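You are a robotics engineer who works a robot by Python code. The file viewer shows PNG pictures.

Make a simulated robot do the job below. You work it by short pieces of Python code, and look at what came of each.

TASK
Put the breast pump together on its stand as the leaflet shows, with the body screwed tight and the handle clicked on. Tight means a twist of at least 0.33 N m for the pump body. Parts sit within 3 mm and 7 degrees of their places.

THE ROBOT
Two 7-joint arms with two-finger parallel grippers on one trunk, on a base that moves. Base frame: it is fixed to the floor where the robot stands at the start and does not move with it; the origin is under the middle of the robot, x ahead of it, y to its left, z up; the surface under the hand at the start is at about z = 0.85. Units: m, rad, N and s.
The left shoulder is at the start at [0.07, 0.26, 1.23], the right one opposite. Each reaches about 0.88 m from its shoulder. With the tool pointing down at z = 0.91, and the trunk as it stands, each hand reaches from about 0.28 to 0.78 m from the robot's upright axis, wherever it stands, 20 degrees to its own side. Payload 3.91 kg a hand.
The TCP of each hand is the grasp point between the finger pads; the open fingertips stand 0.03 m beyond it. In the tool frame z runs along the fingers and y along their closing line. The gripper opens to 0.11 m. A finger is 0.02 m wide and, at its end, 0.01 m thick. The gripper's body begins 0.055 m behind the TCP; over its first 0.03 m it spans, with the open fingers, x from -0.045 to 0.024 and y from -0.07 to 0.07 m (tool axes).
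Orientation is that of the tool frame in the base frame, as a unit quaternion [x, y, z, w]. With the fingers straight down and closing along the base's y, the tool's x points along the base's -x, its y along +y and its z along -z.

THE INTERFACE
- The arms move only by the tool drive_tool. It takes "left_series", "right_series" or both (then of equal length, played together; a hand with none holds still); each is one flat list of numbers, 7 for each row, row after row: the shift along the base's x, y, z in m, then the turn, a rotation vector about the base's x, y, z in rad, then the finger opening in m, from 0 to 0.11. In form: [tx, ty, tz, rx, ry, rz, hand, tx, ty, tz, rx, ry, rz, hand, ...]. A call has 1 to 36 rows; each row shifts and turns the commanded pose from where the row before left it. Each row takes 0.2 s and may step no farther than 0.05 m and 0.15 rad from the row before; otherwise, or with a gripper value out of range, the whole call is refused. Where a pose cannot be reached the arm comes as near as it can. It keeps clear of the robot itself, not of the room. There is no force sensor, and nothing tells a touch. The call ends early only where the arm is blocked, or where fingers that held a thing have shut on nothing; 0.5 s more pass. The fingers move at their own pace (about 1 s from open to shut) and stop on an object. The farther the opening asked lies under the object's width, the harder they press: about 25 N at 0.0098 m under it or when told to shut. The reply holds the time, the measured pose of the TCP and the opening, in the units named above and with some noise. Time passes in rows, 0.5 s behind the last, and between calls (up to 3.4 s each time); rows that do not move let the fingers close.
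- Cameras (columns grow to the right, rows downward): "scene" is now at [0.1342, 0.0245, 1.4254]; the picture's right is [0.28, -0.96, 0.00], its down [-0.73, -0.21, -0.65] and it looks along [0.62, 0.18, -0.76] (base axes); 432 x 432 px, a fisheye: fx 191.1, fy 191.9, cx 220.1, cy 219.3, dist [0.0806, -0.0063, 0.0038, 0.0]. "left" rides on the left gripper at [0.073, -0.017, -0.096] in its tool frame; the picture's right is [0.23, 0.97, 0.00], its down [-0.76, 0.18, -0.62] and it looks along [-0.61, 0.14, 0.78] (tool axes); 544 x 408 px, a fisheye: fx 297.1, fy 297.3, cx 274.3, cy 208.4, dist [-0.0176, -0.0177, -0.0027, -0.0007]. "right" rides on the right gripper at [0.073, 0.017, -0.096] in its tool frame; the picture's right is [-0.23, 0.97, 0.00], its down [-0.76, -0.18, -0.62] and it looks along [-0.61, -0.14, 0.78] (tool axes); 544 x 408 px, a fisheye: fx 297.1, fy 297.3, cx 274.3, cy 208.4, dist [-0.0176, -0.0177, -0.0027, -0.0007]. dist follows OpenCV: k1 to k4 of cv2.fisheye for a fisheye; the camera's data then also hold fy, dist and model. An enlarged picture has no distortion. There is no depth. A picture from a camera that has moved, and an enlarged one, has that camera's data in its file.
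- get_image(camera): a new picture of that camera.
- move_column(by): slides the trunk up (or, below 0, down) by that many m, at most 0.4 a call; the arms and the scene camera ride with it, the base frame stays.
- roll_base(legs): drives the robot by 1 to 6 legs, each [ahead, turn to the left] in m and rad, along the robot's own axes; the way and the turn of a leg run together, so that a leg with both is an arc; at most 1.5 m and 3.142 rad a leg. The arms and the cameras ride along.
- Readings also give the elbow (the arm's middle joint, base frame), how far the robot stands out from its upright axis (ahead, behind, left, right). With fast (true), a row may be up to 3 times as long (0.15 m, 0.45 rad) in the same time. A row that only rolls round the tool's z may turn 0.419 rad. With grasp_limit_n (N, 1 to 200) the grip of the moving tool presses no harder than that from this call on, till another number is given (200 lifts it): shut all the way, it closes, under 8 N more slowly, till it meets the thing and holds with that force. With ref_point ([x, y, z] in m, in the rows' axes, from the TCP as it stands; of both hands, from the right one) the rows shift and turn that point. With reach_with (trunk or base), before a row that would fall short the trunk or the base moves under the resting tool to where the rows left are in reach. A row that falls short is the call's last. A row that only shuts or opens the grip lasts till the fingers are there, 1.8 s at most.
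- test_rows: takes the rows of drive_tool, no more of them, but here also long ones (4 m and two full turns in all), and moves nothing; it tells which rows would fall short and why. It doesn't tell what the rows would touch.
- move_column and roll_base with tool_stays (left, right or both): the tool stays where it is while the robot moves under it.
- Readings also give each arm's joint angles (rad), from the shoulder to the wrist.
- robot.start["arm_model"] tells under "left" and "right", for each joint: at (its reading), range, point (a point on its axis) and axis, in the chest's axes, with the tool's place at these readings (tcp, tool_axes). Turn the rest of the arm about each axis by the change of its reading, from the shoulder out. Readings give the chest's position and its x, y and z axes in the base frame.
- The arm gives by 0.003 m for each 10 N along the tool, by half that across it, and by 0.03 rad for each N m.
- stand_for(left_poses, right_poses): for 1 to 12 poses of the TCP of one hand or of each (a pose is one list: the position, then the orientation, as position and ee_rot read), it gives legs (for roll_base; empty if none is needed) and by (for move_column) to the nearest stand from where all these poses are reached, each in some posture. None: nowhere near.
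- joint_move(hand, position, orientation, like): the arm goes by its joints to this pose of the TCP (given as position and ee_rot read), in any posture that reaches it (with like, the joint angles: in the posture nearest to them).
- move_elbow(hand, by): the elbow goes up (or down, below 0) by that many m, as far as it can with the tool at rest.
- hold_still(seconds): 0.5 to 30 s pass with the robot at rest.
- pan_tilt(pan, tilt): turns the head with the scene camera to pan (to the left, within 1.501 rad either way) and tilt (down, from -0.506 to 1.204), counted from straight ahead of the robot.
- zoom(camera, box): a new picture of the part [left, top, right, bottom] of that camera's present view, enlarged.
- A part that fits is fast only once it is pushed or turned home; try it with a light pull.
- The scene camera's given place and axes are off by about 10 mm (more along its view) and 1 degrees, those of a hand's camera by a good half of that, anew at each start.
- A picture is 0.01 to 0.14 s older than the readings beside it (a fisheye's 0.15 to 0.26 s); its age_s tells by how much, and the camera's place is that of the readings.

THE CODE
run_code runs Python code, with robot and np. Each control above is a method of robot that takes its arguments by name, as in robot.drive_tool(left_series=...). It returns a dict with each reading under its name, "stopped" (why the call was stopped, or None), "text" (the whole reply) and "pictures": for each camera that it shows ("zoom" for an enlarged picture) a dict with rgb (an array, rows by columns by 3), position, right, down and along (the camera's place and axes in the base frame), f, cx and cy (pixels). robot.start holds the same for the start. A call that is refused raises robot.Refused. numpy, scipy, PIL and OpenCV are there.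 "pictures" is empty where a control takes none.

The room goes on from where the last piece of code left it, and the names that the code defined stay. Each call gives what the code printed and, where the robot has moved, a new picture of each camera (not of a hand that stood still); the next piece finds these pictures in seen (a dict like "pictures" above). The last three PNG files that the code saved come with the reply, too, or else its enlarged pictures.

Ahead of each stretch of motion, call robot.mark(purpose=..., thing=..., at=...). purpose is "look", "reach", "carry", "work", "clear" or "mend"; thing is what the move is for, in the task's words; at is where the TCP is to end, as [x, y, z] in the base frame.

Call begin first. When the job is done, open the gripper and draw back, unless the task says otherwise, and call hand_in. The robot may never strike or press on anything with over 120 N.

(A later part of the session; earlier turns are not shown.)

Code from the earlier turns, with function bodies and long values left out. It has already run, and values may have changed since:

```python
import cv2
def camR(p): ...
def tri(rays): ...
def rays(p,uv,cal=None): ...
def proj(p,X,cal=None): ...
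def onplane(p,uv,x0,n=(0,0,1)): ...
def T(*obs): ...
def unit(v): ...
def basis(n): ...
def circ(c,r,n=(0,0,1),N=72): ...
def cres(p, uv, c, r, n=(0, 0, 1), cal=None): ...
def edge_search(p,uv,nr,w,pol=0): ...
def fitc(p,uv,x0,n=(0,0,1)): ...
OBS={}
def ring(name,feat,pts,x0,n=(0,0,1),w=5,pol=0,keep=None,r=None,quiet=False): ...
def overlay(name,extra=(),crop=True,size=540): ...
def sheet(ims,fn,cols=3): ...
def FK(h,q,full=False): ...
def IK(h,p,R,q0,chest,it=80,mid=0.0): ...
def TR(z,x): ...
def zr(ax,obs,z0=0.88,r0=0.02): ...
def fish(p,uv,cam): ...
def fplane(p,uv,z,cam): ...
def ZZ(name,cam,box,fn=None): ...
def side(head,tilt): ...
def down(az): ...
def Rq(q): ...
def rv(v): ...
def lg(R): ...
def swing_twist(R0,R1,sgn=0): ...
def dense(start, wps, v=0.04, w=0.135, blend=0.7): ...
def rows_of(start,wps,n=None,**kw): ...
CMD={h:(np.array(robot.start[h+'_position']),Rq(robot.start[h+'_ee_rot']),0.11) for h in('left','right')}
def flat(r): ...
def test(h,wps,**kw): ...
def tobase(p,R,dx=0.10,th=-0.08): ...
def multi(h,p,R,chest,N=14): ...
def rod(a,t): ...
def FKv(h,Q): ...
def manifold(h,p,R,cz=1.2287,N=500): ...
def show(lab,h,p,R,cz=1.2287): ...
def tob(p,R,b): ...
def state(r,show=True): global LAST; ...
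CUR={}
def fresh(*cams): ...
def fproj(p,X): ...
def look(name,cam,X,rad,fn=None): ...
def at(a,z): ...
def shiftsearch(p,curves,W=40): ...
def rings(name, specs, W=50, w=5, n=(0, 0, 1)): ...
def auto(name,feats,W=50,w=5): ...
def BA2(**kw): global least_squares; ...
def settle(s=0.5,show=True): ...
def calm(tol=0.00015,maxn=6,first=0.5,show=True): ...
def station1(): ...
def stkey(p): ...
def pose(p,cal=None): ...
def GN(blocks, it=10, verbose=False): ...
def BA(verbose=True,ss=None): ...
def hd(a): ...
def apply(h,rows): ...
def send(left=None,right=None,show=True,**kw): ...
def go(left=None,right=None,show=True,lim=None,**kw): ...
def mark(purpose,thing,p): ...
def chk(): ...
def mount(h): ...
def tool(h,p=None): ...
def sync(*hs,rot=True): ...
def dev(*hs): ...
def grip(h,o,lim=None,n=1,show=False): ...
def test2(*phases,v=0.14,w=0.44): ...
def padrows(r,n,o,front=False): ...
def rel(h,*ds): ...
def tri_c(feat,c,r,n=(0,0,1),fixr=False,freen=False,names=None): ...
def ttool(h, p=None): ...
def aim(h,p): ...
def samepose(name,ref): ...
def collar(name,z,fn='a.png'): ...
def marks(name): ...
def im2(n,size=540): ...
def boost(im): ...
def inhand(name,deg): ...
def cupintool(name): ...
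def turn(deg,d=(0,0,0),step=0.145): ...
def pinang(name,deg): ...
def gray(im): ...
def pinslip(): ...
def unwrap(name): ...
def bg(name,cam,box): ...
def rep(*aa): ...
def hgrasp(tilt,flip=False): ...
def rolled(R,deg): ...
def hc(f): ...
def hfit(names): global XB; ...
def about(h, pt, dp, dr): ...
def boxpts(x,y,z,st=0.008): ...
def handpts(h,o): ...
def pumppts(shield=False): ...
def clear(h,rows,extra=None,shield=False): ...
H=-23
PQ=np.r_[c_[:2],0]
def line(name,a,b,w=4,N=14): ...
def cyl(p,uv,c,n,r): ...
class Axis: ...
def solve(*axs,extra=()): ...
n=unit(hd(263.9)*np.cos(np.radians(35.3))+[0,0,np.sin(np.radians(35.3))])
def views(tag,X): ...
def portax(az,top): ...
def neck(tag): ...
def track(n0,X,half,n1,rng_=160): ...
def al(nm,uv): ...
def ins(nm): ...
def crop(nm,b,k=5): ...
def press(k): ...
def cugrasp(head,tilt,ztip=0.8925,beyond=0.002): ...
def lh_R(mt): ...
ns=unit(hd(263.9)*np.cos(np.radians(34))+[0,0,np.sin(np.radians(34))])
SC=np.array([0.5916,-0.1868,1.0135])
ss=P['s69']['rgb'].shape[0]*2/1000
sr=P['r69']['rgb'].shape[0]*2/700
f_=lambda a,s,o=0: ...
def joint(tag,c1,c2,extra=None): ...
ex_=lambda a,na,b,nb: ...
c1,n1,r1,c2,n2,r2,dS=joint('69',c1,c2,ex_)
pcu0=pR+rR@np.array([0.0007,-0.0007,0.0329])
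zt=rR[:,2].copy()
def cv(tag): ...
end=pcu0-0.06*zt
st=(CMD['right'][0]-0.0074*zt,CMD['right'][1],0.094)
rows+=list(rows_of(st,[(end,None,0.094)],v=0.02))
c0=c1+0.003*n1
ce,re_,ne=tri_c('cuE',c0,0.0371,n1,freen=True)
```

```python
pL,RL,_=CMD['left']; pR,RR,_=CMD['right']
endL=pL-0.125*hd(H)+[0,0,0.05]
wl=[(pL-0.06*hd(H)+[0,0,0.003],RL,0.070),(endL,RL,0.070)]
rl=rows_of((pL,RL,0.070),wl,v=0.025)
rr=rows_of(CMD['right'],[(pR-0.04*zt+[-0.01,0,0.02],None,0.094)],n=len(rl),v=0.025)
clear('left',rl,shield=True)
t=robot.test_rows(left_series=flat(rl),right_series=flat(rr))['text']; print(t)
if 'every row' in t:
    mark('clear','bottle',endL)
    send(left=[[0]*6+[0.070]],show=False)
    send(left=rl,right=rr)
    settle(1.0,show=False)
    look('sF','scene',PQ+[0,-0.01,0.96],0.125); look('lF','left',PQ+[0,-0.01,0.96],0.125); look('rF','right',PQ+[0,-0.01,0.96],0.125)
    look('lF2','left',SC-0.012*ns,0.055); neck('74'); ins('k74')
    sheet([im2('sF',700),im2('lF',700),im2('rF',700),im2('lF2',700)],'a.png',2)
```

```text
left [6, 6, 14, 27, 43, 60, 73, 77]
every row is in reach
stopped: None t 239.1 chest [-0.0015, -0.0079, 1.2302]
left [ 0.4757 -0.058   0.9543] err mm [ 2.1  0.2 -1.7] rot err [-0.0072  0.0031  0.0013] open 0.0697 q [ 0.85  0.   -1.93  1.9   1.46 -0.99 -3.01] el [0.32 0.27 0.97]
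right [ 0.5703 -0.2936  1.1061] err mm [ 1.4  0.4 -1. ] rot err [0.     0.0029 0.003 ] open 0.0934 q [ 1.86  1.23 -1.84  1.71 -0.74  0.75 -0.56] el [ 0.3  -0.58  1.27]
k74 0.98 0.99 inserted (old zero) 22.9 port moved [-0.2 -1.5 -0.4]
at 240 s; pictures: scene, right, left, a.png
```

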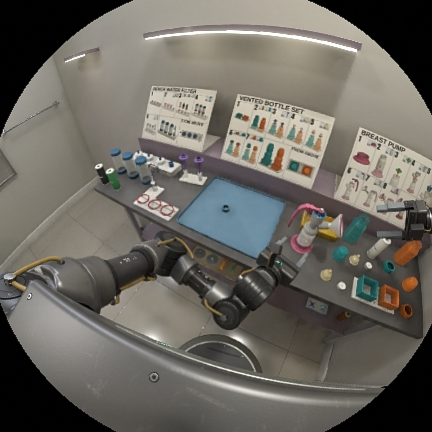

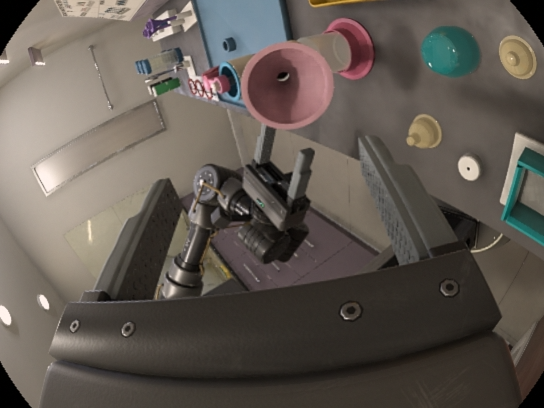

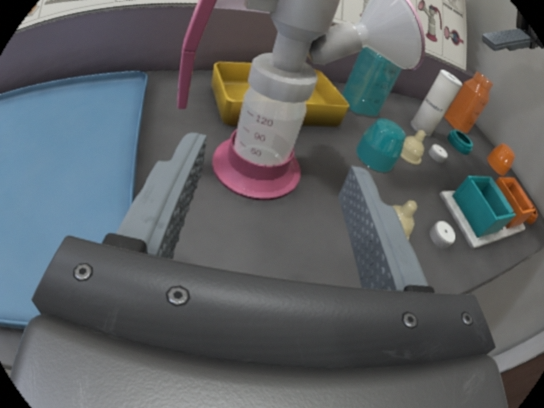

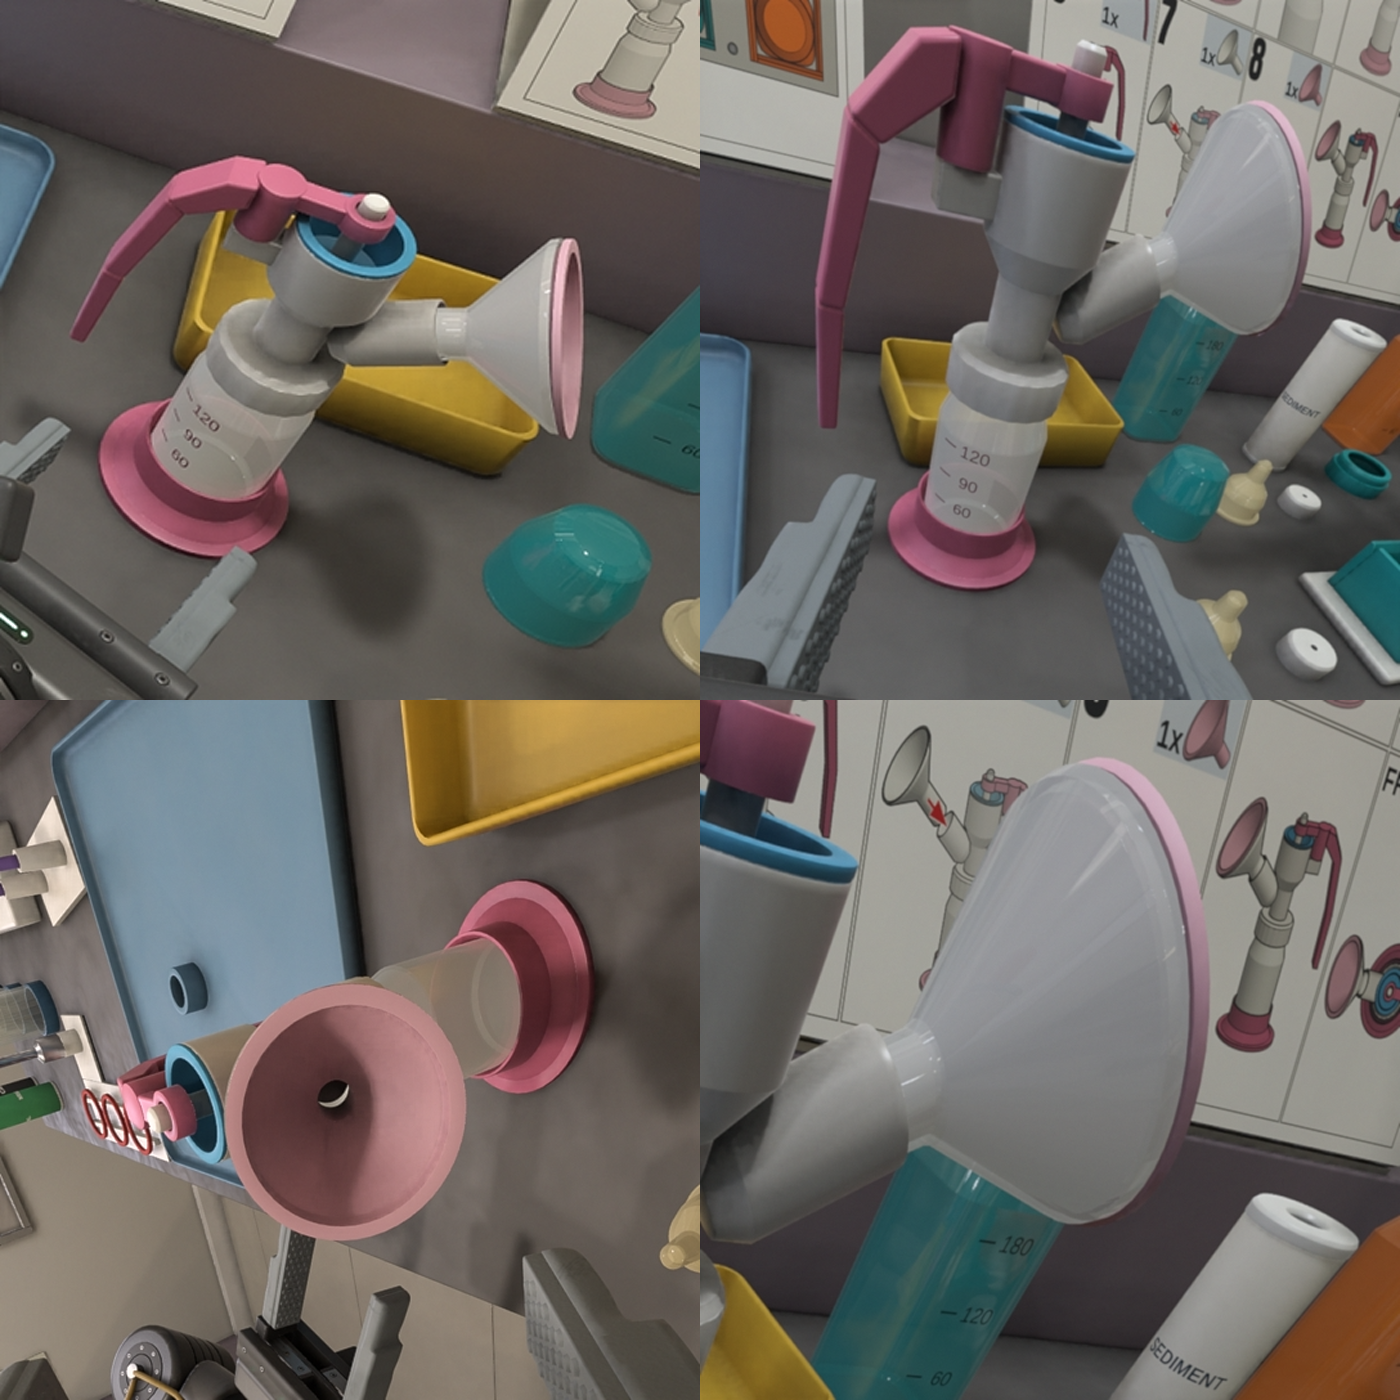

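```python
ZZ('lfC','left',[412,0,466,50]); ZZ('lfD','scene',[370,160,420,210])
st0=robot.start['pictures']['scene']['rgb']
sheet([im2('lfC',900),im2('lfD',900)],'a.png',2)
sheet([cv2.resize(st0,(864,864),interpolation=cv2.INTER_CUBIC),cv2.resize(CUR['scene']['rgb'],(864,864),interpolation=cv2.INTER_CUBIC)],'b.png',2)
```

```text
at 240 s; pictures: a.png, b.png
```

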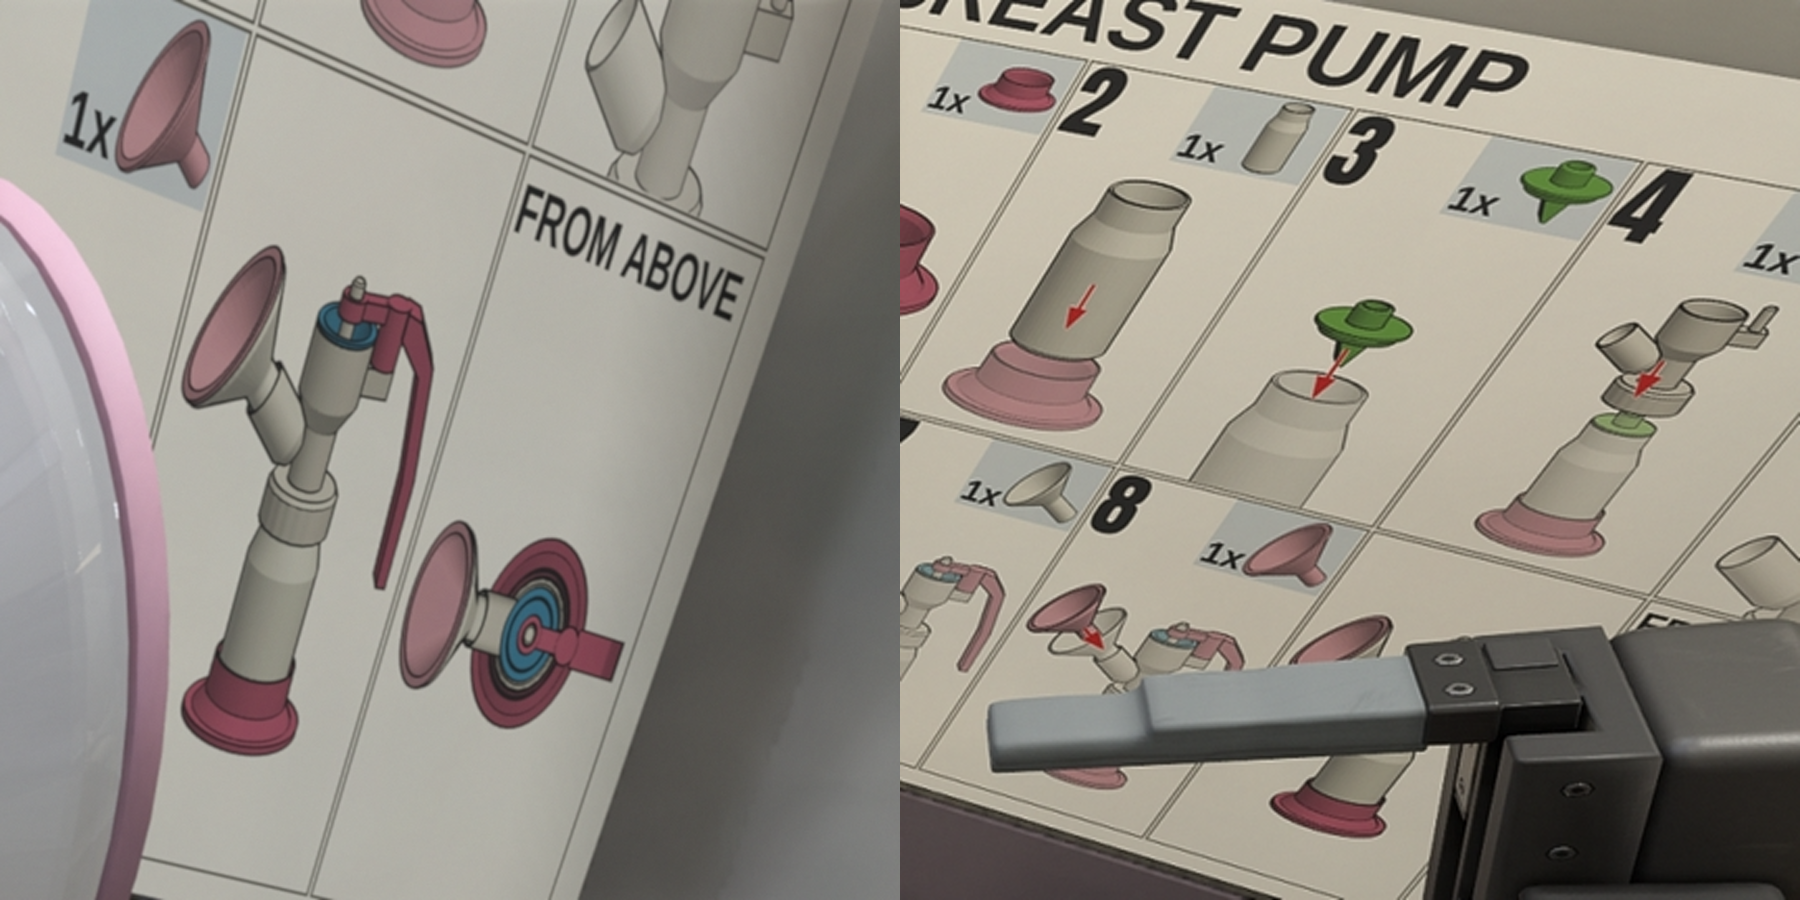

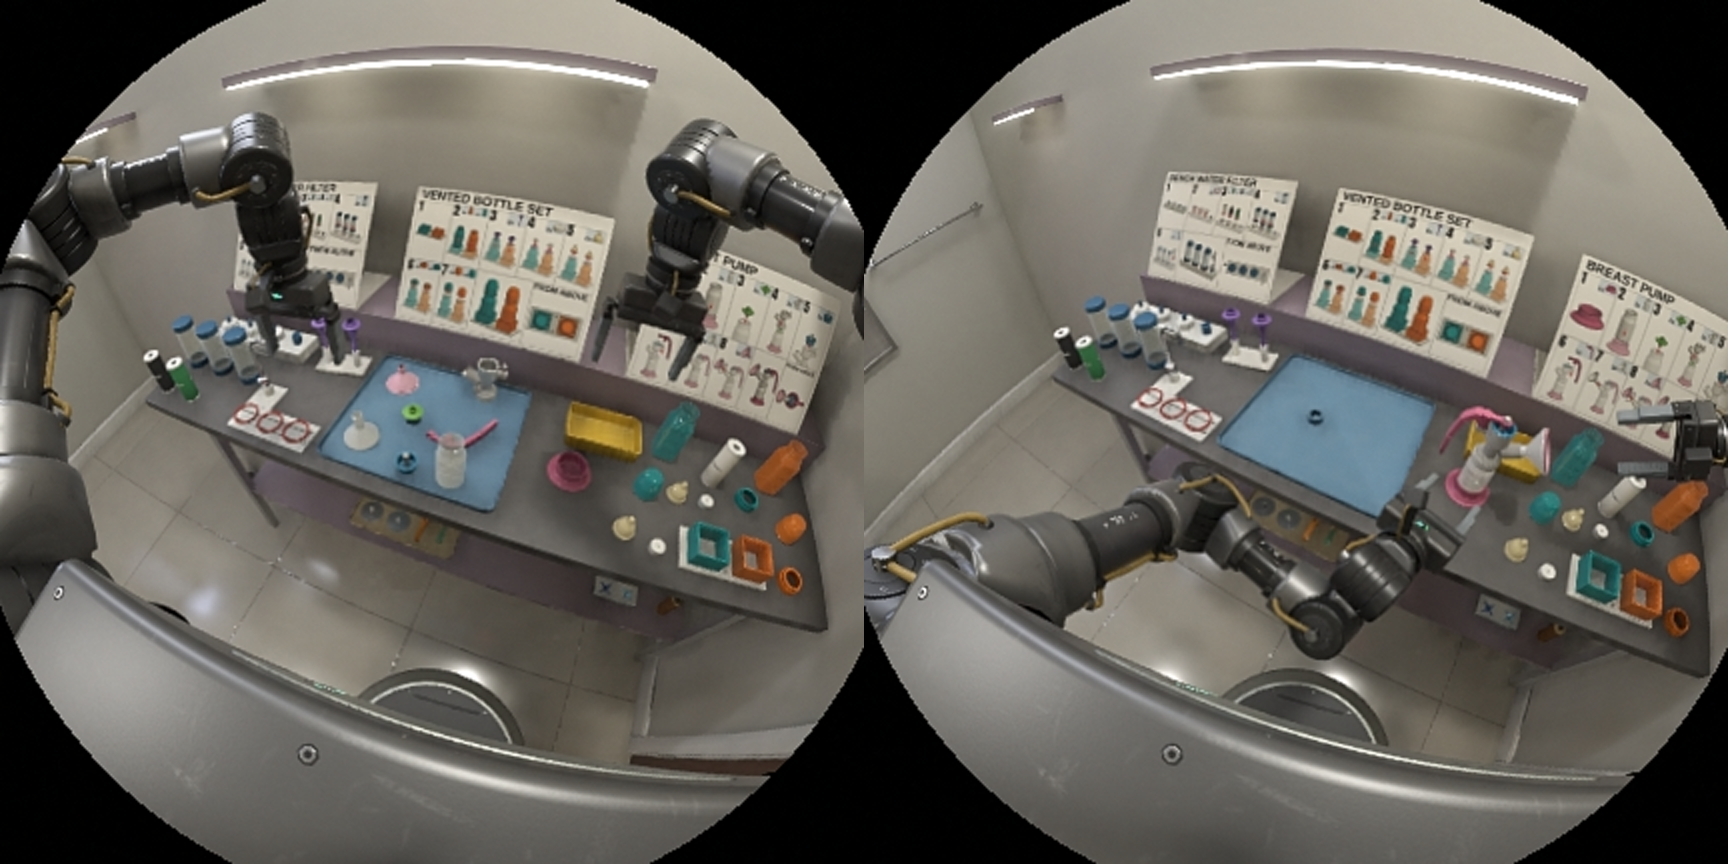

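Request:
hand_in()

```text
Handed in.
```

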